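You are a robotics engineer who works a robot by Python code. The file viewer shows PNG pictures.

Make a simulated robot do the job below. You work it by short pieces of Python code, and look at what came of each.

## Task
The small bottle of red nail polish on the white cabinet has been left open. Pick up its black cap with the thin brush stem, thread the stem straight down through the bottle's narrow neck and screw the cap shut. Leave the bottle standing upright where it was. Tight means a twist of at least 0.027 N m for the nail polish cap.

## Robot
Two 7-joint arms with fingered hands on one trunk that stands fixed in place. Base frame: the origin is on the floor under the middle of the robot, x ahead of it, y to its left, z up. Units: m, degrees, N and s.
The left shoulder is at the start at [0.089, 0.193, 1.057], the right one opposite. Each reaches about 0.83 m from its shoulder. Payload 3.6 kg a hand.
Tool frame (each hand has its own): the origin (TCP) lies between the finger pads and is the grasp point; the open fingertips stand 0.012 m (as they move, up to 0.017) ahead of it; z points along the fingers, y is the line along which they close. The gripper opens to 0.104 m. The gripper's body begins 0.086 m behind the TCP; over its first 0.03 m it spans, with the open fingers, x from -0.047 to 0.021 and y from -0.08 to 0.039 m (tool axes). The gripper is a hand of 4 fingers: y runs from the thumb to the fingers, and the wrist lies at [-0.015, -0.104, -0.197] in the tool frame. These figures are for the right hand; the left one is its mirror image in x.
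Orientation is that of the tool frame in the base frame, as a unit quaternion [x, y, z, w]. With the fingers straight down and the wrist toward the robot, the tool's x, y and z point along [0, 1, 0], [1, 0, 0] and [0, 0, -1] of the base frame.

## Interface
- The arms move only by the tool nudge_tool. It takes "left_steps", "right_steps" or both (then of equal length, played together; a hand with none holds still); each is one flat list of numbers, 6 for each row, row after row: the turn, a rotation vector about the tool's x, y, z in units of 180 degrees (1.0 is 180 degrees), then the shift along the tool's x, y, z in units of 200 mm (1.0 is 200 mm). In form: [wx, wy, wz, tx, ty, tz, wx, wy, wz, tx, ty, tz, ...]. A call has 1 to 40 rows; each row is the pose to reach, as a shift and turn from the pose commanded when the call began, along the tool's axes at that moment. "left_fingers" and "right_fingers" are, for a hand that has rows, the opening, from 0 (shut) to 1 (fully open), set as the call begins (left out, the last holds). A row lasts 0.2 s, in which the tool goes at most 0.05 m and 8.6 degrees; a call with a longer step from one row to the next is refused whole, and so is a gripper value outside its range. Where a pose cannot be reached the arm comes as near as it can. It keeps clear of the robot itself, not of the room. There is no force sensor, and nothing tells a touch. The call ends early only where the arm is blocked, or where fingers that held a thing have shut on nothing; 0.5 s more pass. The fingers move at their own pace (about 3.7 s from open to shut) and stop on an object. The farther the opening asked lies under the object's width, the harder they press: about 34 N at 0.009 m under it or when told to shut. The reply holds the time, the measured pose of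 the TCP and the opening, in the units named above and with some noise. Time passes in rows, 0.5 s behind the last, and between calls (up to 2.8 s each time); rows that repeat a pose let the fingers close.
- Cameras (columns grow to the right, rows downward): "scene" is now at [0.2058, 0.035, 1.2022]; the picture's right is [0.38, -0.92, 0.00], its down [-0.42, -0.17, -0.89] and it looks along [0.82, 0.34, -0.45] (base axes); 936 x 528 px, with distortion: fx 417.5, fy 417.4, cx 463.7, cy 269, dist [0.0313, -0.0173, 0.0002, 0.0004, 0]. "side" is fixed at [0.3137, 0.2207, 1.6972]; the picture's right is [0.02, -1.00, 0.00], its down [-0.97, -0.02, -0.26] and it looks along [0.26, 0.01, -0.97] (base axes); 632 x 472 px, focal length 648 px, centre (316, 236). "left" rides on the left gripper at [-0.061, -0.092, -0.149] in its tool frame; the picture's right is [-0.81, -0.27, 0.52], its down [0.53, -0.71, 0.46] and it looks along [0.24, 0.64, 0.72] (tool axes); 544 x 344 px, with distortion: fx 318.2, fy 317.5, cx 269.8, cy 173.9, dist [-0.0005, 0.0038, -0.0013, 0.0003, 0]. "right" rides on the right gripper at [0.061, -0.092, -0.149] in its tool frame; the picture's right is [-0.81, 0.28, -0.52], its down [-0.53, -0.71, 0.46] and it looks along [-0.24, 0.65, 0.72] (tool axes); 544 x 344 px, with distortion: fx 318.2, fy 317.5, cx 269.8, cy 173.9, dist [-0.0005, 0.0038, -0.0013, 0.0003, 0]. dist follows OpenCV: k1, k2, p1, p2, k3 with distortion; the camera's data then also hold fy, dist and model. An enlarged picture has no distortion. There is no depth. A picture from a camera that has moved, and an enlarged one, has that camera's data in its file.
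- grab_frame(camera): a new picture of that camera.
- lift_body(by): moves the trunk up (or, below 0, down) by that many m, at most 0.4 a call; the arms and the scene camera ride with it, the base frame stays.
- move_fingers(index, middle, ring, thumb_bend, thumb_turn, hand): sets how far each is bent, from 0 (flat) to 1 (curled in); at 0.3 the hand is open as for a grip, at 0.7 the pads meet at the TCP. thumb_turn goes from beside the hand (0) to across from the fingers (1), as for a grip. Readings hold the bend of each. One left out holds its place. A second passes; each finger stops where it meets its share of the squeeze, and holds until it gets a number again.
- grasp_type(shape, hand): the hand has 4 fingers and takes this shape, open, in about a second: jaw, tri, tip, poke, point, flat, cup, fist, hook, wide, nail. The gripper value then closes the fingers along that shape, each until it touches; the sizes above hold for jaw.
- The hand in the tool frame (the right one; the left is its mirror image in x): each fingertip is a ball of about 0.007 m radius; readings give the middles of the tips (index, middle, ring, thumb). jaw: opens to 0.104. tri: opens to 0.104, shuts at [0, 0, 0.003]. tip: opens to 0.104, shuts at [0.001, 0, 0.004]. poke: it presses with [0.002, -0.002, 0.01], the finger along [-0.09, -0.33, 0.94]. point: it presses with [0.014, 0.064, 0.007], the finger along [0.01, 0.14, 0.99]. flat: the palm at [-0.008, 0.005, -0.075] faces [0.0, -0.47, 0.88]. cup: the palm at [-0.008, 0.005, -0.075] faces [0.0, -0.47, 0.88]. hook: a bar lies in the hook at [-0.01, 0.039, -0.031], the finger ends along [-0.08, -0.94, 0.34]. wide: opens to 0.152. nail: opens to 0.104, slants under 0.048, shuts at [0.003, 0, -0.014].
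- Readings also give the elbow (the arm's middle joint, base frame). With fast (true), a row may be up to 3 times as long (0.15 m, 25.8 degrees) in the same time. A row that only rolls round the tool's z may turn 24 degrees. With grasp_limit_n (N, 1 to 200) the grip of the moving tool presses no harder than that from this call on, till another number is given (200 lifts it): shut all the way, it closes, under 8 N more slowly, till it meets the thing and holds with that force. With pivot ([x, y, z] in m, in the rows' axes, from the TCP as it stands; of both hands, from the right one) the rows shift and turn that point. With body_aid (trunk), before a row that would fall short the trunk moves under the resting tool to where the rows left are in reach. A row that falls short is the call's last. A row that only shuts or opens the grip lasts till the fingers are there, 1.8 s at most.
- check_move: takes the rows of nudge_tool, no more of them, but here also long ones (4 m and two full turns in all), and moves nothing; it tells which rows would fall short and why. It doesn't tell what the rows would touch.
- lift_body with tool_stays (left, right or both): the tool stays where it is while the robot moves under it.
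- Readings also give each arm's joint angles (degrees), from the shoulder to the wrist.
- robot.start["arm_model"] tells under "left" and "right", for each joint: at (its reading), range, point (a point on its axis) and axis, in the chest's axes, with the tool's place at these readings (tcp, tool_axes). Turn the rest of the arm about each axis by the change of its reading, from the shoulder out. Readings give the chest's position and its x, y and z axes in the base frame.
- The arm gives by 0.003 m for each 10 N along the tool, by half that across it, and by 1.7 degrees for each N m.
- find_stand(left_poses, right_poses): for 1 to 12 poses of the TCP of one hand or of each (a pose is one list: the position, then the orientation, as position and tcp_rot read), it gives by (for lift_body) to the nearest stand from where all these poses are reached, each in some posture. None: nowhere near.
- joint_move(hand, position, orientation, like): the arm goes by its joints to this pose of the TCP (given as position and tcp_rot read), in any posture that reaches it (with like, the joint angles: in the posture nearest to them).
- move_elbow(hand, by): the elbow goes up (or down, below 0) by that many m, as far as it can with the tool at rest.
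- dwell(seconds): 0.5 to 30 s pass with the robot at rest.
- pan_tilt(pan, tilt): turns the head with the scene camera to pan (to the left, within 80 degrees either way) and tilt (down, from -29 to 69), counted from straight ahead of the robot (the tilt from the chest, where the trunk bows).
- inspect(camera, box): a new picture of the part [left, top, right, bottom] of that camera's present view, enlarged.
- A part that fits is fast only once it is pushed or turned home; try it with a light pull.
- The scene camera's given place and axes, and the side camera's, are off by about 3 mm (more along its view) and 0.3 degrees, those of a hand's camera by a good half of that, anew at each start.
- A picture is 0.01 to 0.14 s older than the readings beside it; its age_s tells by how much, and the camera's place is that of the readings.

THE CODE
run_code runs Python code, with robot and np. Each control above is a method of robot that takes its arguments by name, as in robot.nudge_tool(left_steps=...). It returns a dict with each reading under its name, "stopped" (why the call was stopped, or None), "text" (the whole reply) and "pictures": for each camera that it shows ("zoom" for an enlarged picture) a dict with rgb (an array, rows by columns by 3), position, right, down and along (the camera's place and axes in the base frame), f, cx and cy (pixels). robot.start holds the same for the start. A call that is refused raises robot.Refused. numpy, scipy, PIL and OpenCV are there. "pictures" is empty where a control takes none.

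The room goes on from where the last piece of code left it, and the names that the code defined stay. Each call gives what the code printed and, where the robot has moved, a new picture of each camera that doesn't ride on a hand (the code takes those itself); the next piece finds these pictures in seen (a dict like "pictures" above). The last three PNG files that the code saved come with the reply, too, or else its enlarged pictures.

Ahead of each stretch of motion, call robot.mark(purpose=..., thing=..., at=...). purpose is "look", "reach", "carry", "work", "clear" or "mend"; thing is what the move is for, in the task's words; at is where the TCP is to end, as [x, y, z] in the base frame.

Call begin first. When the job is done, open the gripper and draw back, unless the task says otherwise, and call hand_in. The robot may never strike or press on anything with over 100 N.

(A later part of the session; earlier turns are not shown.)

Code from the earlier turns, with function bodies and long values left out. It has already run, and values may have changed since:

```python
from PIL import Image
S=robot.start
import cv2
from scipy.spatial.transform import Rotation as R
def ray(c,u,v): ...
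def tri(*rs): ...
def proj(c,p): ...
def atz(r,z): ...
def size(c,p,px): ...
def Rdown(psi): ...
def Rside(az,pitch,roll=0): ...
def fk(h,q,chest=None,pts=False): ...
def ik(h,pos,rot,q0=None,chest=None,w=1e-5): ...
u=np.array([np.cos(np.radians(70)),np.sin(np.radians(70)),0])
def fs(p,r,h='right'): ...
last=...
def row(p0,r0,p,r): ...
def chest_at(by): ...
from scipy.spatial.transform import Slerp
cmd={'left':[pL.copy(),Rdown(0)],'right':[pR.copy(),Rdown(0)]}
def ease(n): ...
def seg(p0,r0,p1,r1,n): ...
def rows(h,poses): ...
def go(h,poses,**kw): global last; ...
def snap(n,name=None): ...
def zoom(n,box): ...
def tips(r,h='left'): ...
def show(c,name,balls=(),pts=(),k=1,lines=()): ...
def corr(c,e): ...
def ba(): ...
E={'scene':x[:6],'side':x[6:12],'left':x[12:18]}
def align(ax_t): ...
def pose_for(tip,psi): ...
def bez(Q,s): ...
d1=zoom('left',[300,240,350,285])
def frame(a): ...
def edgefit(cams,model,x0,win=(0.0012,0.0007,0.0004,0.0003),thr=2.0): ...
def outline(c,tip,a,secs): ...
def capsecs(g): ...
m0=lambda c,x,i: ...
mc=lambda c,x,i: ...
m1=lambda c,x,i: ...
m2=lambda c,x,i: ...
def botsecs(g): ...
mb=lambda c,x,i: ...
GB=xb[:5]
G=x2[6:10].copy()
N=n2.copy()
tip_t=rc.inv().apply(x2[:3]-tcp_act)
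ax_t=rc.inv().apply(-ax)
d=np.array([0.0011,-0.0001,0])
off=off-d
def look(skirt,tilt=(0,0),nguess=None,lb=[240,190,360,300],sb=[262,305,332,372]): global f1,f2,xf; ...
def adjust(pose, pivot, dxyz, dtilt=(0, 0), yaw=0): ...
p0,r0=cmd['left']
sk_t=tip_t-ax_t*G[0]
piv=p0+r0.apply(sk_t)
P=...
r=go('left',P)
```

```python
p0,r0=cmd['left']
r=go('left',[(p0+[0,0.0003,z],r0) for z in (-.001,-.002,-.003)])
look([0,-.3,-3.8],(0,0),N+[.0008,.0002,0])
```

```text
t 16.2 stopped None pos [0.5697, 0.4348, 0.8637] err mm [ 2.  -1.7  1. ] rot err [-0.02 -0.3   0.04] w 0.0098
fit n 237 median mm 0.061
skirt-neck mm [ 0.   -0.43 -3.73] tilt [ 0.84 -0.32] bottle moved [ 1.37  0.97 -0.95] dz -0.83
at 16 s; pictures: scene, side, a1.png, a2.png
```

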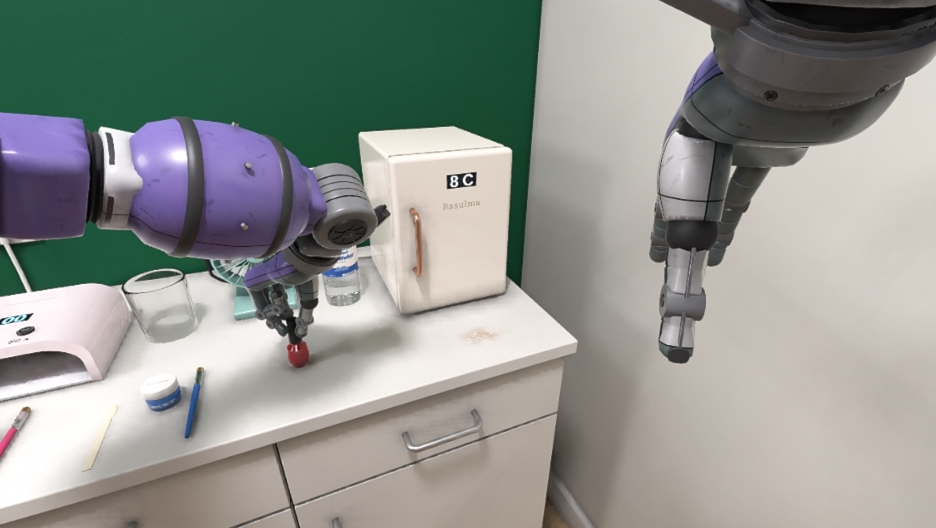

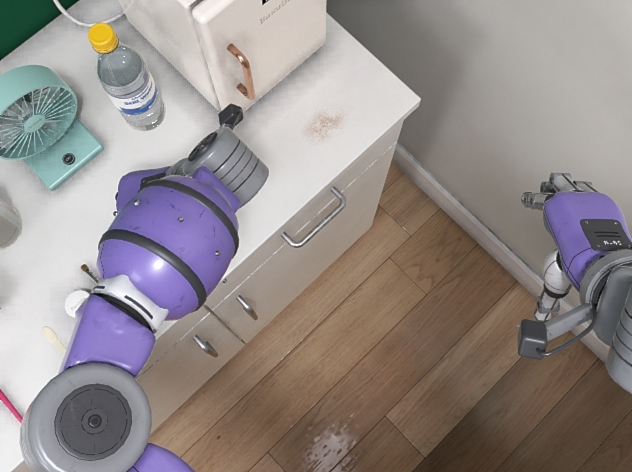

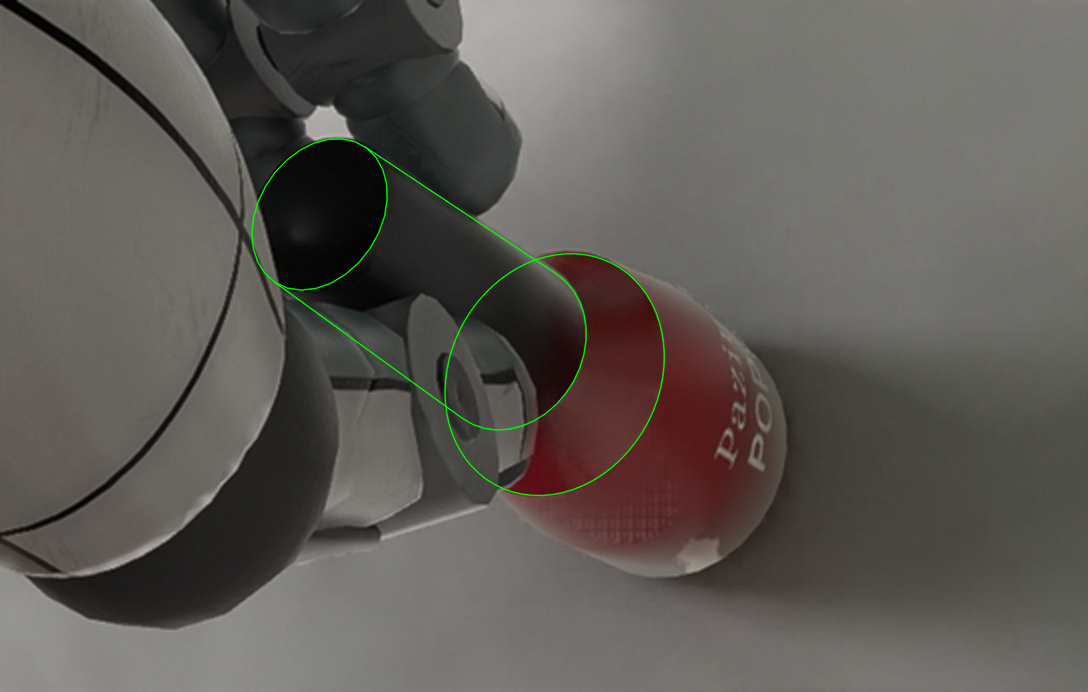

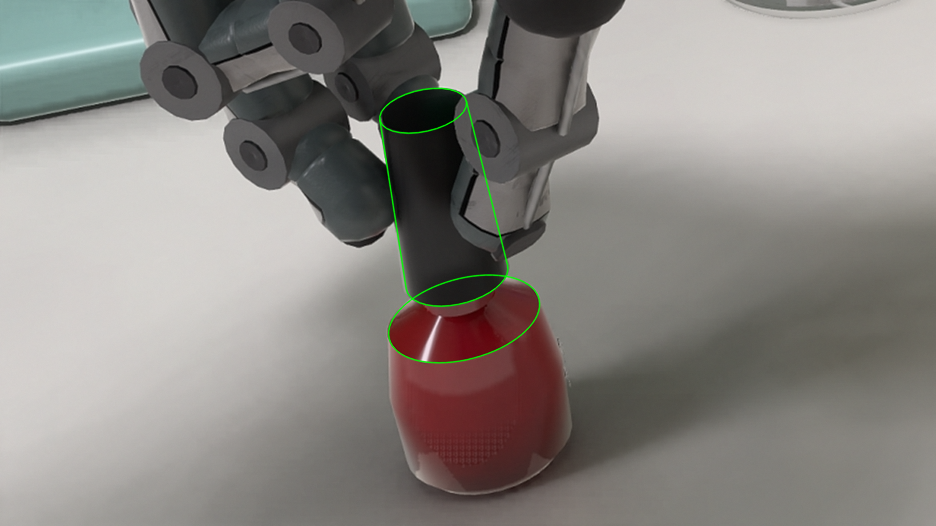

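```python
h1=zoom('left',[285,230,355,295]);lab0=h1
psi=90
def turn(deg,dxyz,n,lead=1.0,**kw):
    global psi
    p0,r0=cmd['left'];piv=p0+r0.apply(grip_t);P=[]
    for s in ease(n):
        P.append(adjust((p0,r0),piv,np.array(dxyz)*s**lead,(0,0),-deg*s))
    r=go('left',P,**kw);psi-=deg;print('psi',psi,r['left_fingertips'],r['left_joint angles']);return r
grip_t=np.array([-0.0003,0.0016,0.0037])
robot.mark(purpose='work',thing='screw the nail polish cap shut',at=[0.568,0.437,0.861])
r=turn(64,[0.2,-0.2,-1.6],10,lead=0.5)
look([0,0,-4.8],(0,0),N+[.0008,.0002,0])
Image.fromarray(cv2.resize(lab0['rgb'],None,fx=2,fy=2,interpolation=cv2.INTER_CUBIC)).save('a0.png')
```

```text
t 18.6 stopped None pos [0.5686, 0.4368, 0.8626] err mm [ 2.2 -0.7  1.5] rot err [ 0.06 -0.13 -0.22] w 0.0099
psi 26 [[-0.0074, 0.0113, 0.0044], [0.0096, 0.0105, 0.0026], [0.0241, -0.0046, -0.0662], [-0.0007, -0.0113, 0.0031]] [-16.4, 107.4, 42.3, 101.9, 61.7, -56.2, 64.2]
fit n 174 median mm 0.072
skirt-neck mm [ 1.21  1.32 -6.34] tilt [ 0.21 -0.89] bottle moved [ 0.87  0.25 -0.25] dz -0.45
at 19 s; pictures: scene, side, a1.png, a2.png, a0.png
```

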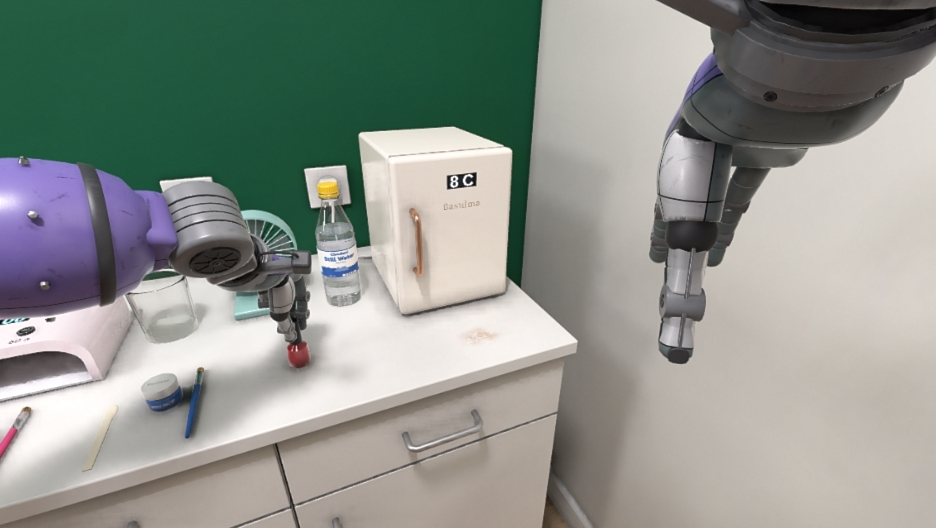

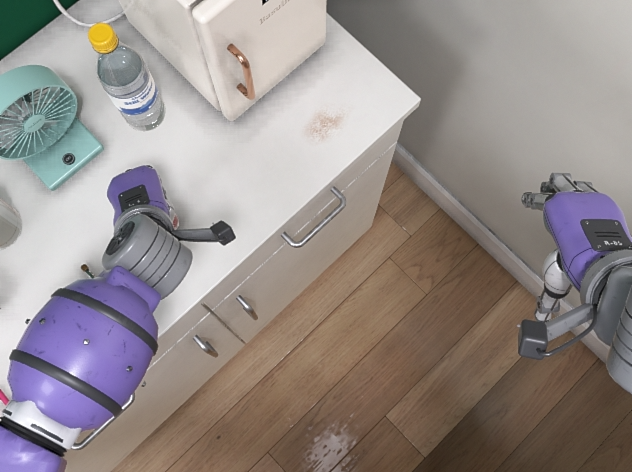

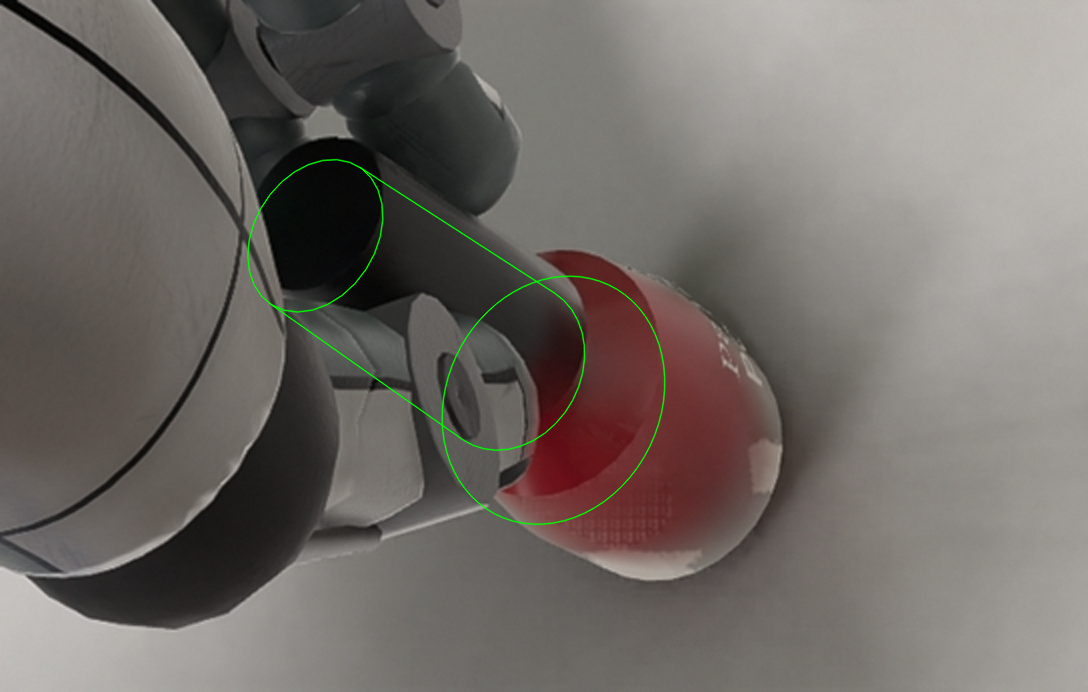

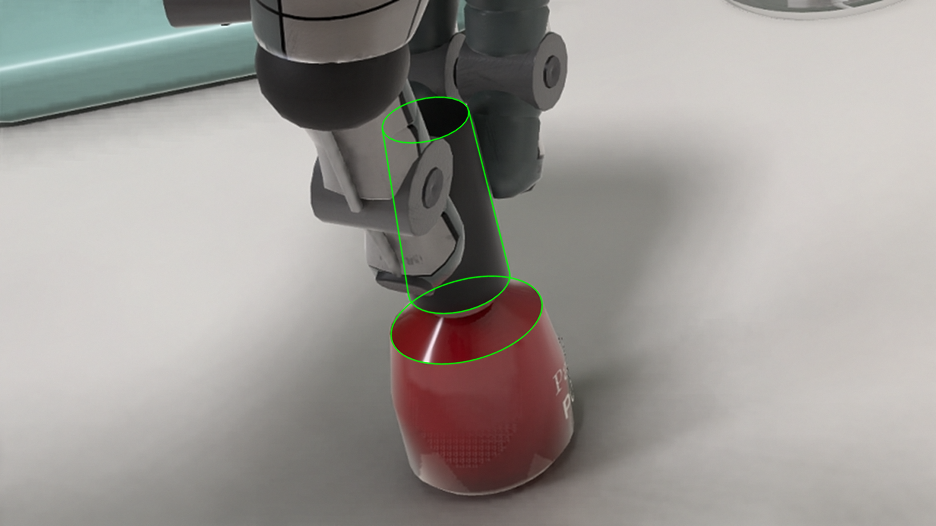

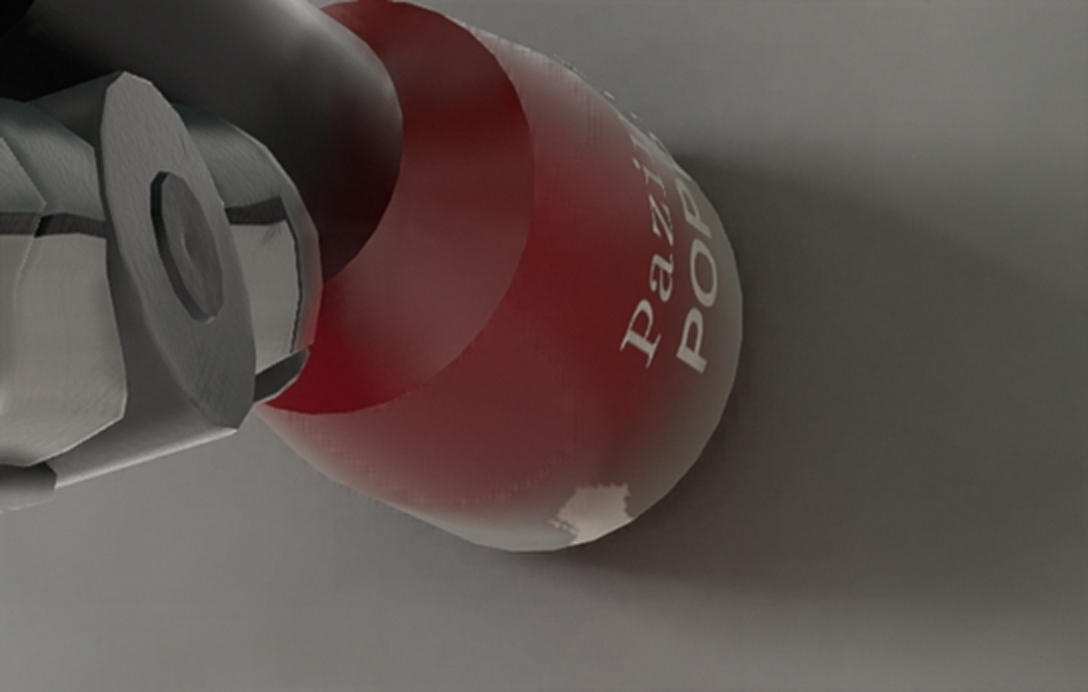

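```python
def camtool(c,r):
    Rt=R.from_quat(r['left_tcp_rot']);return Rt.inv().apply(c['position']-np.array(r['left_position'])),Rt.inv().apply(c['along'])
print(camtool(f1,last),camtool(S['pictures']['left'],S))
def oncyl(c,uv,ctr,rad=0.0155):
    o,d=ray(c,*uv);q=(o-ctr)[:2];a=d[:2]@d[:2];b=q@d[:2];cc=q@q-rad**2;t=(-b-np.sqrt(max(b*b-a*cc,0)))/a;p=o+t*d-ctr
    return np.degrees(np.arctan2(p[1],p[0])).round(1),round(p[2]*1000,1)
def fitshoulder(c,uv):
    n0=atz(ray(c,*uv),N[2]+GB[2])-[0,0,GB[2]]
    m=lambda c,x,i: outline(c,n0+[x[0],x[1],0],np.array([0,0,1.]),[(GB[2],GB[3],GB[2]+1e-4,GB[3],0,70,0)])
    x=edgefit([c],m,[0,0]);return n0+[x[0],x[1],0]
c=corr(d1,E['left']);n=fitshoulder(c,(266,196));print('before',n,oncyl(c,(484,302),n))
c=corr(f1,E['left']);n=fitshoulder(c,(551/2,373/2));print('now',n,oncyl(c,(753/2,379/2),n))
s1=zoom('scene',[270,318,326,372]);c=corr(s1,E['scene']);n=fitshoulder(c,proj(c,N+[.0008,.0002,GB[2]]));print(n)
m=lambda c,x,i: outline(c,n+[0,0,x[0]-G[0]]+x[1]*c['right'],np.array([0,0,1.])+x[2]*c['right']/.06,capsecs(G)[:1])
x=edgefit([c],m,[-.005,0,0]);print(x*1000)
show(c,'a2',lines=m(c,x,0))
```

```text
(array([-0.061 , -0.0901, -0.1489]), array([0.2443, 0.6433, 0.7256])) (array([-0.0615, -0.0908, -0.1486]), array([0.243 , 0.6443, 0.7252]))
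fit n 64 median mm 0.044
before [0.5684 0.4379 0.8437] (np.float64(-44.7), np.float64(-32.9))
fit n 42 median mm 0.046
now [0.5718 0.439  0.8437] (np.float64(-75.4), np.float64(-30.9))
fit n 53 median mm 0.056
[0.569  0.4377 0.8437]
fit n 53 median mm 0.083
[-5.1278 -0.5041  1.0698]
at 19 s; pictures: a2.png
```

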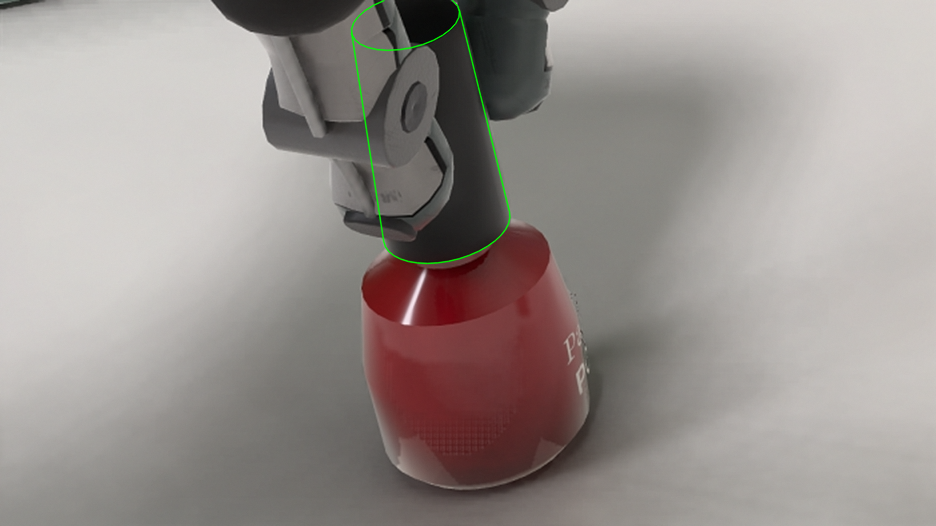

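```python
p0,r0=cmd['left'];piv=p0+r0.apply(grip_t)
P=[adjust((p0,r0),piv,[-0.5,0.3,-1.5]),adjust((p0,r0),piv,[-0.7,0.3,-2.4],(0,0),-2)]
for s in ease(14): P.append(adjust((p0,r0),piv,[-0.7,0.3,-2.4-0.7*s],(0,0),-2-89*s))
r=go('left',P);psi-=91;print(psi,r['left_fingertips'],r['left_joint angles'])
def scenefit(depth=-.006):
    global s1,nb
    s1=zoom('scene',[268,312,328,372]);c=corr(s1,E['scene']);n=fitshoulder(c,proj(c,nb+[0,0,GB[2]]));nb=n
    m=lambda c,x,i: outline(c,n+[0,0,x[0]-G[0]]+x[1]*c['right'],np.array([0,0,1.])+x[2]*c['right']/.06,capsecs(G)[:1])
    x=edgefit([c],m,[depth,0,0]);print('bottle',n,'depth,side,lean',x*1000)
    show(c,'a2',lines=m(c,x,0)+outline(c,n,np.array([0,0,1.]),[(GB[2],GB[3],GB[2]+1e-4,GB[3],0,70,0)]))
def leftpic():
    global f1
    f1=zoom('left',[240,190,360,300]);show(f1,'a1',k=2)
nb=n.copy();scenefit();leftpic()
```

```text
t 22.4 stopped None pos [0.5703, 0.4396, 0.8594] err mm [ 3.4 -0.5  1.4] rot err [-0.01 -0.37  0.12] w 0.0112
-65 [[-0.0079, 0.0116, 0.0043], [0.0096, 0.0105, 0.0026], [0.0241, -0.0046, -0.0662], [0.0012, -0.0118, 0.0013]] [-39.9, 118.5, 59.2, 51.2, 147.2, -74.7, -87.8]
fit n 54 median mm 0.022
fit n 73 median mm 0.067
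bottle [0.569  0.4378 0.8437] depth,side,lean [-6.0456 -0.1894  0.2051]
at 22 s; pictures: scene, side, a2.png, a1.png
```

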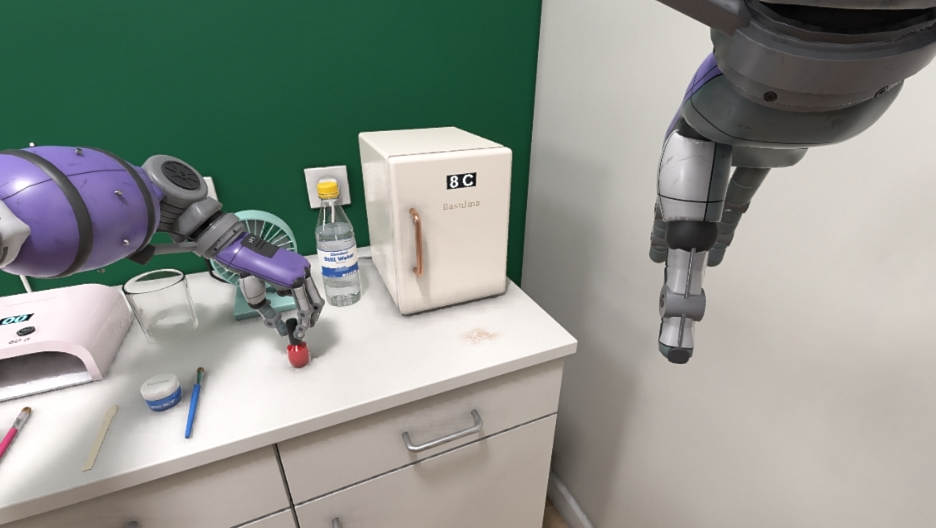

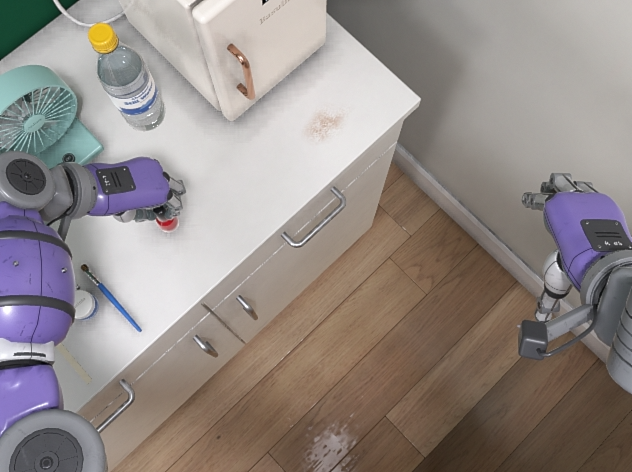

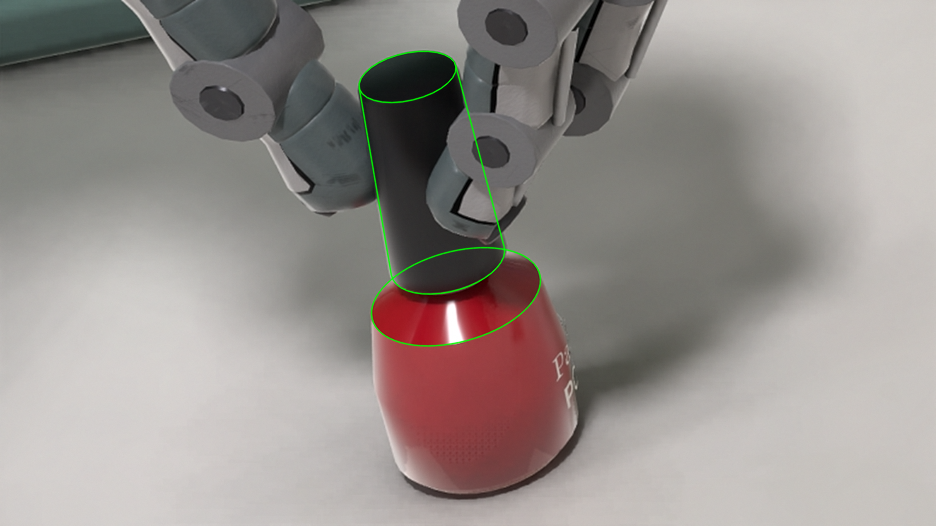

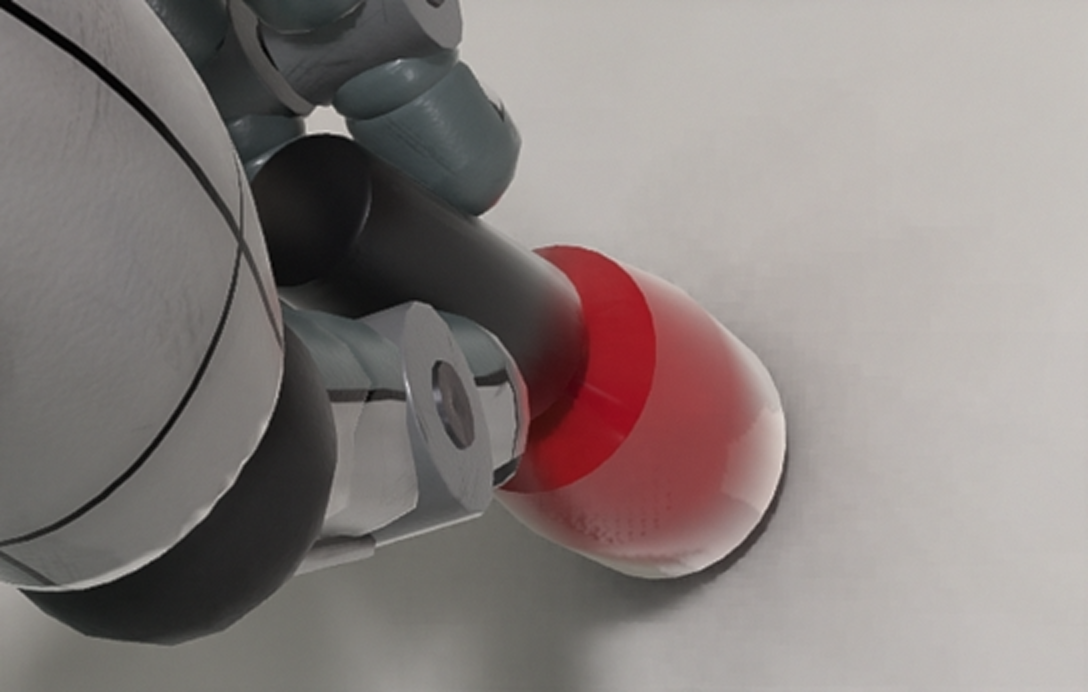

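```python
Bc=np.array([0.569,0.4378,0.7997])
def rpose(az,pit,ro,h=0.021,back=0.0,gy=0.0):
    rr=Rside(az,pit,ro);return Bc+[0,0,h]-rr.apply([0,gy,0.0035+back]),rr
L=lambda p,r:list(map(float,p))+list(map(float,r.as_quat()))
for az in (90,97,104):
  for pit,ro in [(20,0),(20,-10),(24,-10),(24,-18),(28,-18)]:
    p,rr=rpose(az,pit,ro)
    o=[]
    for by in (-0.1,-0.14,-0.18):
        q,e,a=ik('right',p,rr,q0=[110,-15,-85,50,-130,20,-60],chest=chest_at(by));o.append((q.round(0).tolist(),round(e*1000,1)))
    print(az,pit,ro,robot.find_stand(right_poses=[L(p,rr)]).get('by'),o[0][1],o[1],o[2][1])
for by in (-0.1,-0.14,-0.18):
    q=np.array([-26.9,130.8,46.2,85.4,74.7,-91.0,121.7]);o=[]
    for ps in (120,105,90,60,30,0,-30,-50,-60,-70,-80,-90):
        q,e,a=ik('left',Bc+[0,0,.06],Rdown(ps),q,chest=chest_at(by));o.append((ps,round(e*1000,1),round(q[5])))
    print(by,o)
```

```text
90 20 0 None 12.7 ([118.0, -22.0, -90.0, 62.0, -161.0, 34.0, -34.0], np.float64(8.2)) 5.8
90 20 -10 None 11.3 ([116.0, -22.0, -89.0, 59.0, -163.0, 29.0, -43.0], np.float64(5.6)) 1.9
90 24 -10 None 11.9 ([118.0, -22.0, -90.0, 61.0, -163.0, 32.0, -42.0], np.float64(6.8)) 4.0
90 24 -18 None 11.5 ([113.0, -22.0, -84.0, 58.0, -163.0, 27.0, -58.0], np.float64(5.3)) 1.1
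90 28 -18 None 11.5 ([118.0, -22.0, -90.0, 60.0, -163.0, 29.0, -52.0], np.float64(6.0)) 3.0
97 20 0 None 9.7 ([118.0, -22.0, -90.0, 57.0, -150.0, 25.0, -45.0], np.float64(4.2)) 0.7
97 20 -10 None 8.6 ([115.0, -22.0, -89.0, 55.0, -163.0, 19.0, -45.0], np.float64(1.3)) 0.0
97 24 -10 None 9.3 ([118.0, -22.0, -90.0, 56.0, -154.0, 22.0, -53.0], np.float64(3.4)) 0.0
97 24 -18 None 8.8 ([116.0, -22.0, -90.0, 54.0, -163.0, 16.0, -53.0], np.float64(1.4)) 0.0
97 28 -18 None 9.7 ([118.0, -22.0, -90.0, 55.0, -152.0, 19.0, -63.0], np.float64(3.6)) 0.0
104 20 0 None 11.4 ([119.0, -22.0, -90.0, 52.0, -128.0, 16.0, -69.0], np.float64(4.8)) 0.3
104 20 -10 None 10.9 ([116.0, -22.0, -90.0, 50.0, -135.0, 9.0, -73.0], np.float64(3.4)) 0.0
104 24 -10 None 11.8 ([118.0, -22.0, -90.0, 51.0, -127.0, 13.0, -81.0], np.float64(5.0)) 0.2
104 24 -18 None 12.2 ([117.0, -22.0, -90.0, 49.0, -125.0, 7.0, -91.0], np.float64(4.6)) 0.0
104 28 -18 None 13.1 ([119.0, -22.0, -90.0, 50.0, -119.0, 11.0, -97.0], np.float64(6.2)) 1.4
-0.1 [(120, np.float64(0.0), -111), (105, np.float64(0.0), -106), (90, np.float64(0.0), -100), (60, np.float64(0.0), -88), (30, np.float64(0.0), -74), (0, np.float64(0.0), -64), (-30, np.float64(0.0), -66), (-50, np.float64(0.0), -76), (-60, np.float64(0.0), -83), (-70, np.float64(0.0), -90), (-80, np.float64(0.0), -98), (-90, np.float64(0.0), -107)]
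-0.14 [(120, np.float64(0.0), -114), (105, np.float64(0.0), -109), (90, np.float64(0.0), -104), (60, np.float64(0.0), -92), (30, np.float64(0.0), -79), (0, np.float64(0.0), -70), (-30, np.float64(0.0), -72), (-50, np.float64(0.0), -81), (-60, np.float64(0.0), -87), (-70, np.float64(0.0), -94), (-80, np.float64(0.0), -102), (-90, np.float64(0.0), -111)]
-0.18 [(120, np.float64(0.0), -114), (105, np.float64(0.0), -109), (90, np.float64(0.0), -103), (60, np.float64(0.0), -92), (30, np.float64(0.0), -81), (0, np.float64(0.0), -74), (-30, np.float64(0.0), -76), (-50, np.float64(0.0), -85), (-60, np.float64(0.0), -91), (-70, np.float64(0.0), -98), (-80, np.float64(0.0), -106), (-90, np.float64(0.0), -114)]
at 22 s; pictures: scene, side
```

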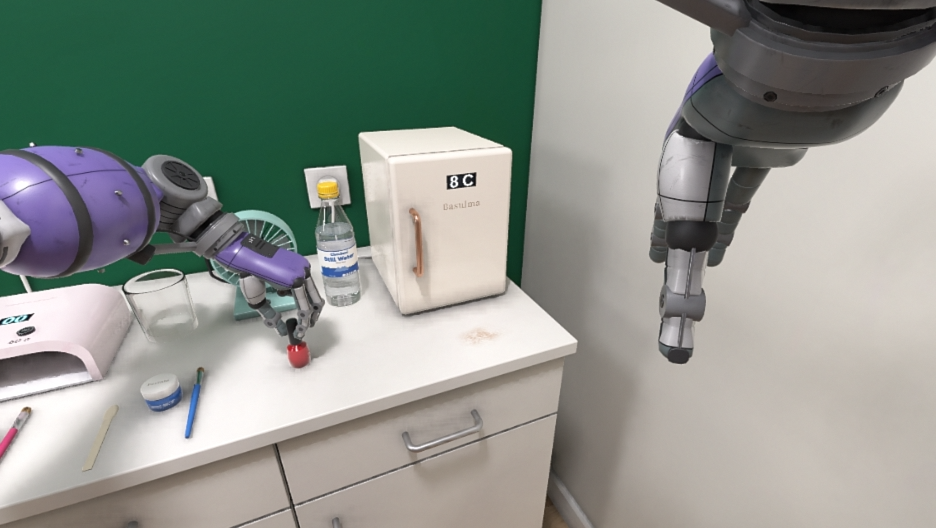

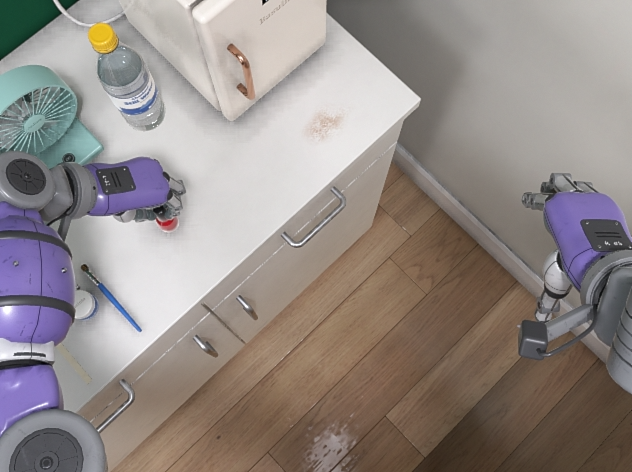

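```python
for az,pit,ro in [(97,15,-10),(97,20,0),(92,20,-10),(97,20,-10),(102,20,-10),(97,24,-10),(97,24,-18),(102,24,-18)]:
    p,rr=rpose(az,pit,ro);o=[]
    for d in (0.002,0.004,0.006,0.008,0.011,0.015,0.02):
        o.append(robot.find_stand(right_poses=[L(p-d*u,rr)]).get('by'))
    print(az,pit,ro,o)
p,rr=rpose(97,20,-10)
for d in (0,0.005,0.01,0.02,0.03):
    t=robot.check_move(right_steps=rows('right',[(np.array([0.55,0.2,0.95]),rr),(p-d*u,rr)]))['text'];print(d,t.split('\n')[0])
```

```text
97 15 -10 [-0.2, -0.2, -0.2, -0.2, -0.2, -0.2, -0.2]
97 20 0 [None, None, -0.1, -0.1, -0.2, -0.2, -0.2]
92 20 -10 [None, -0.1, -0.1, -0.2, -0.2, -0.2, -0.2]
97 20 -10 [None, -0.1, -0.2, -0.2, -0.2, -0.2, -0.2]
102 20 -10 [None, None, -0.2, -0.2, -0.2, -0.2, -0.2]
97 24 -10 [None, None, -0.1, -0.1, -0.2, -0.2, -0.2]
97 24 -18 [None, None, -0.2, -0.2, -0.2, -0.2, -0.2]
102 24 -18 [None, None, -0.2, -0.2, -0.2, -0.2, -0.2]
0 right hand would fall short: row 2 (row 2: joint 2, 5 at its end (1 is at the shoulder); short by 0.034 m and 0.0 degrees; the last pose is in reach with the trunk moved by -0.15 m; with body_aid the robot looks for a place from which the rows are in reach)
0.005 right hand would fall short: row 2 (row 2: joint 2 at its end (1 is at the shoulder); short by 0.029 m and 0.0 degrees; the last pose is in reach with the trunk moved by -0.15 m; with body_aid the robot looks for a place from which the rows are in reach)
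0.01 right hand would fall short: row 2 (row 2: joint 2, 5 at its end (1 is at the shoulder); short by 0.024 m and 0.0 degrees; the last pose is in reach with the trunk moved by -0.15 m; with body_aid the robot looks for a place from which the rows are in reach)
0.02 right hand would fall short: row 2 (row 2: joint 2 at its end (1 is at the shoulder); short by 0.014 m and 0.0 degrees; the last pose is in reach with the trunk moved by -0.1 m; with body_aid the robot looks for a place from which the rows are in reach)
0.03 every row is in reach
at 22 s; pictures: scene, side
```

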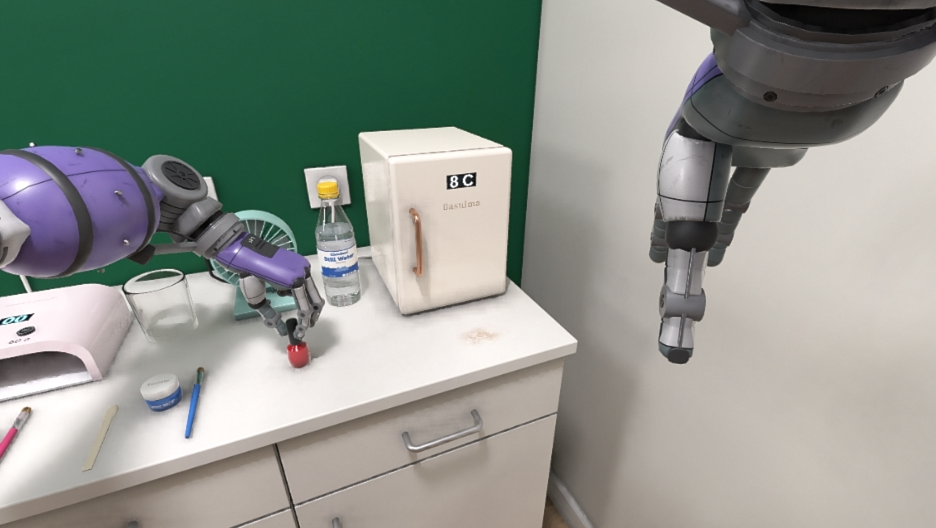

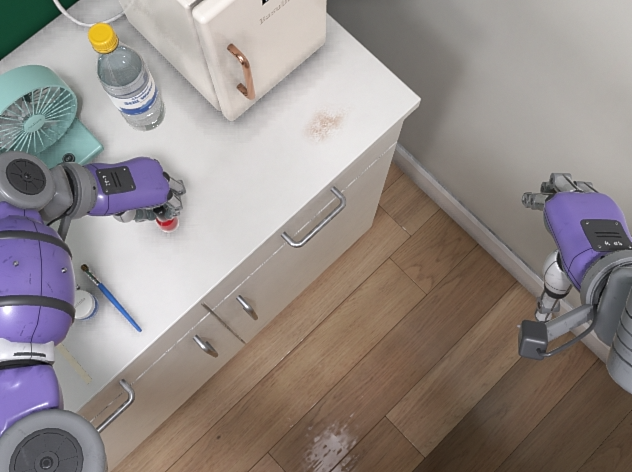

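```python
p0,r0=cmd['left']
off=np.array([0.0018,-0.0006,0.0002])
pup=np.array([0.569,0.4365,0.895])-off
P=[(p0+[0,0,.001],r0),(p0+[0,0,.0015],r0),(p0+[0,0,.003],r0)]+seg(p0+[0,0,.003],r0,pup,Rdown(-55),3)+[(pup,Rdown(-55+160*s)) for s in ease(12)]
t=robot.check_move(left_steps=rows('left',P))['text'];print(t)
if t.startswith('every'):
    robot.mark(purpose='reach',thing='black cap, new grip for the next turn',at=[0.569,0.4365,0.895])
    r=go('left',P,fingers=0.3);psi=105
    print(r['text'])
    scenefit()
```

```text
every row is in reach
left fingertips at the last pose, as now bent (base frame): [[0.573, 0.449, 0.891], [0.557, 0.445, 0.892], [0.545, 0.426, 0.961], [0.571, 0.425, 0.893]]
t 26.8 stopped None pos [0.5686, 0.4362, 0.896] err mm [ 1.4 -0.9  1.2] rot err [0.23 0.03 0.17] w 0.0333
time: 26.8
left_position: [0.5686, 0.4362, 0.896]
left_tcp_rot: [-0.132, 0.991, 0.002, 0.0]
left_grip_width: 0.0333
left_shape: tri
left_bend: [0.58, 0.58, 0.95, 0.57, 1.0]
left_fingertips: [[-0.0091, 0.0234, 0.0038], [0.0082, 0.0232, 0.0028], [0.0251, -0.0069, -0.0551], [-0.0004, -0.0219, 0.0035]]
left_joint angles: [-23.5, 137.4, 40.5, 74.8, 89.6, -93.9, 126.2]
left_elbow: [0.307, 0.3891, 1.1657]
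right_position: [0.4691, 0.0024, 1.072]
right_tcp_rot: [0.707, 0.707, -0.001, 0.0]
right_grip_width: 0.1036
right_shape: jaw
right_bend: [0.3, 0.3, 0.3, 0.3, 0.97]
right_fingertips: [[0.006, 0.0577, 0.0028], [-0.0109, 0.058, 0.004], [-0.0277, 0.0592, 0.0004], [-0.0008, -0.0586, 0.0024]]
right_joint angles: [145.3, 22.1, -70.5, 110.3, -100.5, 107.2, -96.1]
right_elbow: [0.3647, -0.2848, 1.171]
left joints allow a turn about the tool's z of: [190.0, -40.0]
trunk travel left (down, up): [-0.286, 0.25]
chest position: [0.0727, -0.0003, 1.0681]
chest axes: [[0.8194, 0.0001, -0.5732], [0.0, 1.0, 0.0002], [0.5732, -0.0001, 0.8194]]
head pan, tilt: [22.4, 26.9]
fit n 51 median mm 0.027
fit n 100 median mm 0.111
bottle [0.5687 0.4374 0.8437] depth,side,lean [-6.0246  0.2291 -0.207 ]
at 27 s; pictures: scene, side, a2.png
```

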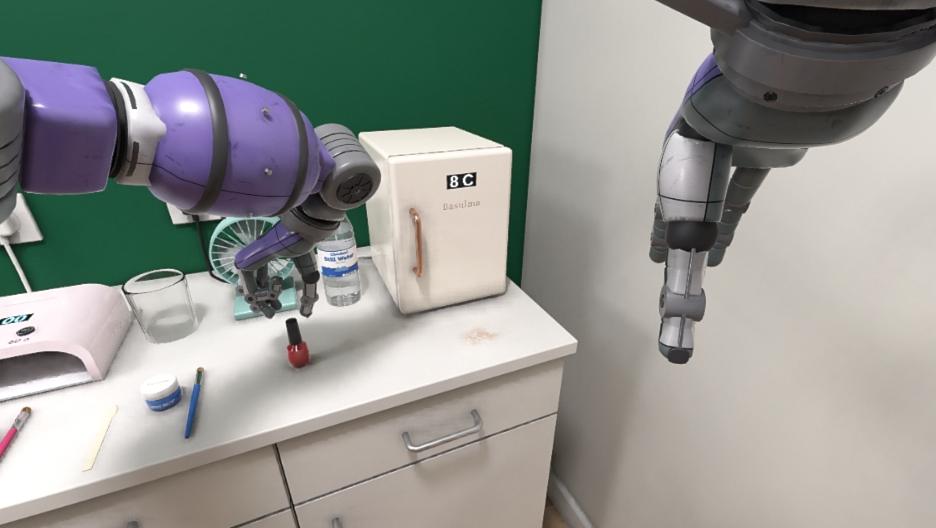

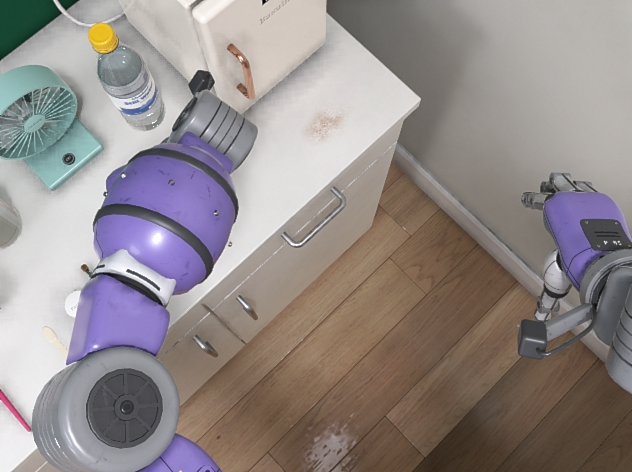

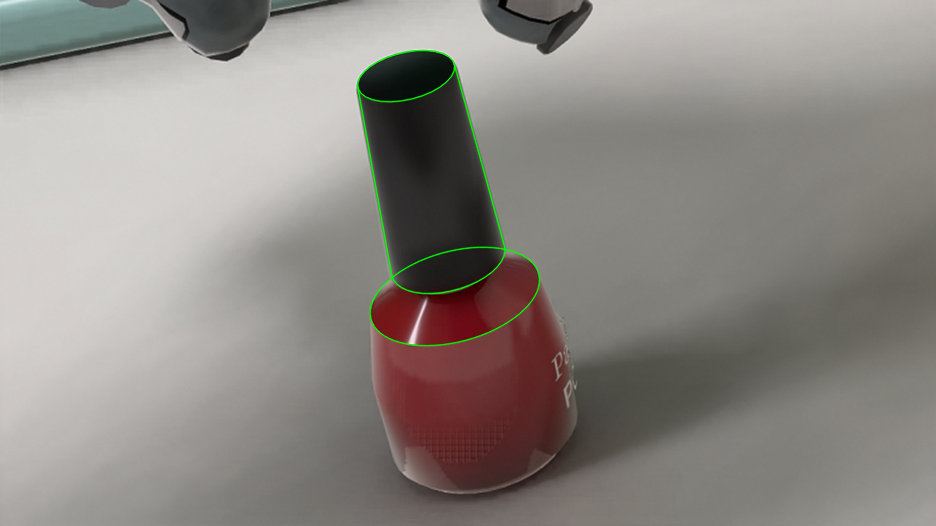

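```python
robot.mark(purpose='reach',thing='nail polish bottle, to hold it',at=[0.561,0.433,0.822])
r=robot.lift_body(by=-0.17,tool_stays='left');last=r
print(r['text'])
```

```text
time: 29.9
left_position: [0.5673, 0.4368, 0.8962]
left_tcp_rot: [-0.131, 0.991, 0.001, 0.001]
left_grip_width: 0.0333
left_shape: tri
left_bend: [0.58, 0.58, 0.95, 0.57, 1.0]
left_fingertips: [[-0.0091, 0.0234, 0.0038], [0.0082, 0.0232, 0.0028], [0.0251, -0.0069, -0.0551], [-0.0004, -0.0219, 0.0035]]
left_joint angles: [5.3, 136.2, 44.9, 74.1, 90.3, -113.3, 114.0]
left_elbow: [0.3028, 0.3933, 1.0519]
right_position: [0.4677, 0.0028, 0.9029]
right_tcp_rot: [0.707, 0.707, 0.002, 0.0]
right_grip_width: 0.1036
right_shape: jaw
right_bend: [0.3, 0.3, 0.3, 0.3, 0.97]
right_fingertips: [[0.006, 0.0577, 0.0028], [-0.0109, 0.058, 0.004], [-0.0277, 0.0592, 0.0004], [-0.0008, -0.0586, 0.0024]]
right_joint angles: [153.3, 20.1, -63.2, 116.6, -97.2, 115.3, -89.1]
right_elbow: [0.4159, -0.2751, 0.9889]
trunk travel left (down, up): [-0.116, 0.42]
chest position: [0.12, 0.0009, 0.8927]
chest axes: [[0.7162, 0.0001, -0.6979], [0.0, 1.0, 0.0001], [0.6979, -0.0001, 0.7162]]
head pan, tilt: [22.4, 26.9]
at 30 s; pictures: scene, side
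```

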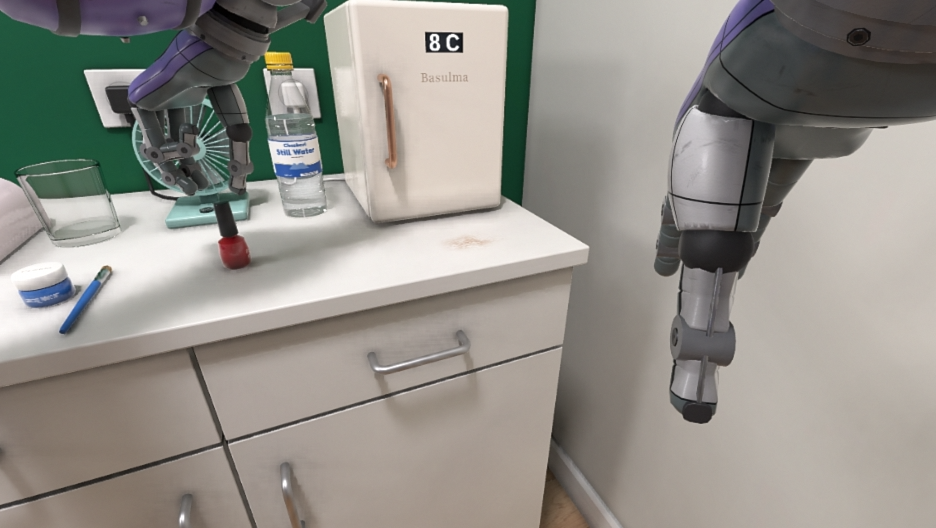

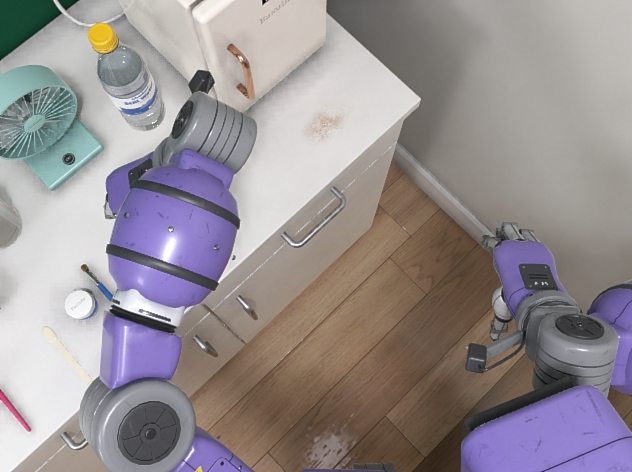

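```python
chest1=(np.array(last['chest position']),np.array(last['chest axes']).T)
cmd['right']=[np.array(last['right_position']),R.from_quat(last['right_tcp_rot'])]
print(fk('right',last['right_joint angles'],chest1)[0],fk('left',last['left_joint angles'],chest1)[0])
Bc=np.array([0.5688,0.4376,0.7997])
def rpose(az,pit,ro,h=0.019,gy=0.004):
    rr=Rside(az,pit,ro);return Bc+[0,0,h]-rr.apply([-0.0055,gy,0.0035]),rr
HP={'palm edge a':(-.047,.02,-.065),'palm edge b':(-.047,-.03,-.1),'ring flat tip':(-.042,.1,-.03),'ring pip':(-.042,.055,-.055),'thumb':(-.009,-.033,.003),'middle':(-.018,.04,.004),'ring jaw':(-.035,.06,0)}
for az,pit,ro in [(97,19,-13),(97,22,-13),(97,25,-13),(100,22,-13)]:
    p,rr=rpose(az,pit,ro)
    q,e,a=ik('right',p,rr,q0=[110,-15,-85,50,-130,20,-60],chest=chest1)
    q2,e2,a2_=ik('right',p+0.01*u,rr,q0=q,chest=chest1)
    print(az,pit,ro,p,q.round(0),round(e*1000,1),'10mm more:',round(e2*1000,1),{k:round((p+rr.apply(v))[2]*1000-799.7) for k,v in HP.items()})
    print(fk('right',q,chest1,True)[2][[3,5]])
    pre=p-0.055*u+[0,0,0.03]
    P=seg(*cmd['right'],pre,rr,14)+seg(pre,rr,p,rr,6)
    print(robot.check_move(right_steps=rows('right',P))['text'])
```

```text
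[0.468  0.003  0.9037] [0.5679 0.4372 0.8975]
97 19 -13 [0.5639 0.4351 0.8241] [ 121.  -22.  -77.   60. -158.   24.  -64.] 0.0 10mm more: 5.1 {'palm edge a': 6, 'palm edge b': 7, 'ring flat tip': 17, 'ring pip': 15, 'thumb': 8, 'middle': 15, 'ring jaw': 5}
[[ 0.407  -0.0494  0.8187]
 [ 0.4905  0.2257  0.8522]]
every row is in reach
right fingertips at the last pose, as now bent (base frame): [[0.618, 0.45, 0.838], [0.624, 0.446, 0.823], [0.629, 0.438, 0.808], [0.508, 0.425, 0.809]]
97 22 -13 [0.5639 0.4354 0.8241] [ 125.  -22.  -80.   59. -153.   25.  -64.] 0.0 10mm more: 6.6 {'palm edge a': 11, 'palm edge b': 13, 'ring flat tip': 19, 'ring pip': 19, 'thumb': 8, 'middle': 15, 'ring jaw': 5}
[[ 0.4102 -0.0492  0.8365]
 [ 0.4902  0.2277  0.8627]]
every row is in reach
right fingertips at the last pose, as now bent (base frame): [[0.618, 0.451, 0.838], [0.624, 0.447, 0.823], [0.629, 0.437, 0.809], [0.508, 0.424, 0.809]]
97 25 -13 [0.5639 0.4357 0.8242] [ 130.  -22.  -85.   59. -148.   25.  -63.] 0.0 10mm more: 8.6 {'palm edge a': 15, 'palm edge b': 19, 'ring flat tip': 20, 'ring pip': 22, 'thumb': 9, 'middle': 15, 'ring jaw': 6}
[[ 0.4122 -0.0482  0.859 ]
 [ 0.4899  0.2303  0.873 ]]
right hand would fall short: row 20 (row 20: the arm would meet the robot's body; short by 0.008 m and 0.0 degrees; no clear posture reaches the last pose from here; it does with the tool turned by [14.0, 3.0, 3.0] degrees about the base axes; with body_aid the robot looks for a place from which the rows are in reach)
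right fingertips at the last pose, as now bent (base frame): [[0.618, 0.452, 0.837], [0.624, 0.447, 0.822], [0.629, 0.437, 0.809], [0.508, 0.424, 0.809]]
100 22 -13 [0.564  0.4352 0.8241] [ 127.  -21.  -83.   57. -146.   20.  -68.] 0.0 10mm more: 6.2 {'palm edge a': 11, 'palm edge b': 13, 'ring flat tip': 19, 'ring pip': 19, 'thumb': 8, 'middle': 15, 'ring jaw': 5}
[[ 0.4124 -0.051   0.8457]
 [ 0.5013  0.2239  0.8627]]
every row is in reach
right fingertips at the last pose, as now bent (base frame): [[0.617, 0.454, 0.838], [0.623, 0.449, 0.822], [0.628, 0.44, 0.809], [0.509, 0.421, 0.809]]
at 30 s; pictures: scene, side
```

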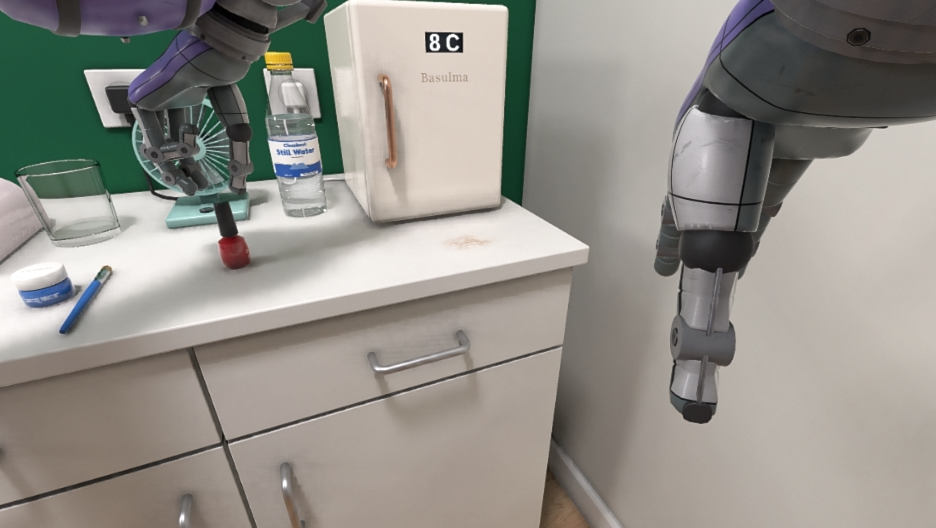

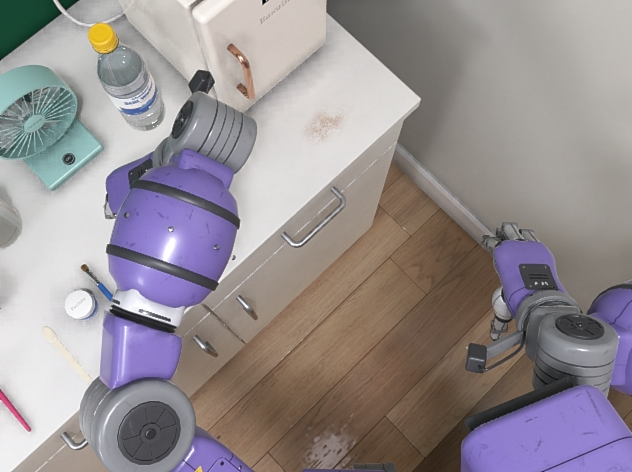

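```python
pG,rG=rpose(97,21,-13)
ua=np.array([np.cos(np.radians(85)),np.sin(np.radians(85)),0])
pre=pG-0.045*ua+[0,0,0.018]
robot.mark(purpose='reach',thing='nail polish bottle, to hold it',at=list(map(float,pG)))
r=robot.move_fingers(index=0.38,middle=0.43,ring=0.12,thumb_bend=0.5,hand='right');print(r['right_fingertips'],r['right_bend'])
p0,r0=cmd['right'];sl=Slerp([0,1],R.concatenate([r0,rG]))
Q=[p0,p0+[0.03,0.14,0],pre-0.10*ua+[0,0,0.04],pre]
P=[(bez(Q,s),sl(min(1,s*1.08))) for s in ease(13)]
t=robot.check_move(right_steps=rows('right',P))['text'];print(t)
if t.startswith('every'):
    r=go('right',P,grasp_limit_n=25);print(r['text'])
    r2=snap('right');l2=snap('left')
```

```text
[[0.006, 0.0577, 0.0028], [-0.0109, 0.0427, 0.003], [-0.0299, 0.0836, -0.0114], [0.0042, -0.0344, 0.0025]] [0.3, 0.43, 0.12, 0.58, 0.97]
every row is in reach
right fingertips at the last pose, as now bent (base frame): [[0.614, 0.406, 0.856], [0.604, 0.398, 0.837], [0.65, 0.387, 0.834], [0.526, 0.387, 0.835]]
t 34.0 stopped None pos [0.558, 0.3878, 0.8407] err mm [-2.  -2.7 -1.4] rot err [-0.08  0.32  0.38] w 0.079
time: 34.0
left_position: [0.5696, 0.4359, 0.8954]
left_tcp_rot: [-0.131, 0.991, 0.002, 0.0]
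left_grip_width: 0.0333
left_shape: tri
left_bend: [0.58, 0.58, 0.95, 0.57, 1.0]
left_fingertips: [[-0.0091, 0.0234, 0.0038], [0.0082, 0.0232, 0.0028], [0.0251, -0.0069, -0.0551], [-0.0004, -0.0219, 0.0035]]
left_joint angles: [5.3, 136.2, 44.9, 74.1, 90.3, -113.3, 113.9]
left_elbow: [0.3025, 0.3935, 1.0505]
right_position: [0.558, 0.3878, 0.8407]
right_tcp_rot: [0.472, 0.676, 0.418, -0.382]
right_grip_width: 0.079
right_shape: fingers
right_bend: [0.29, 0.43, 0.12, 0.58, 0.97]
right_fingertips: [[0.0074, 0.0594, 0.0032], [-0.0109, 0.0427, 0.003], [-0.0299, 0.0836, -0.0114], [0.0042, -0.0344, 0.0025]]
right_joint angles: [128.0, -11.1, -82.6, 75.1, -155.0, 29.1, -55.3]
right_elbow: [0.4317, -0.1066, 0.8472]
right joints allow a turn about the tool's z of: [50.0, -70.0]
trunk travel left (down, up): [-0.116, 0.42]
chest position: [0.1205, 0.0004, 0.8904]
chest axes: [[0.7154, 0.0001, -0.6987], [0.0, 1.0, 0.0001], [0.6987, -0.0001, 0.7154]]
head pan, tilt: [22.4, 26.9]
at 34 s; pictures: scene, side, right.png, left.png
```

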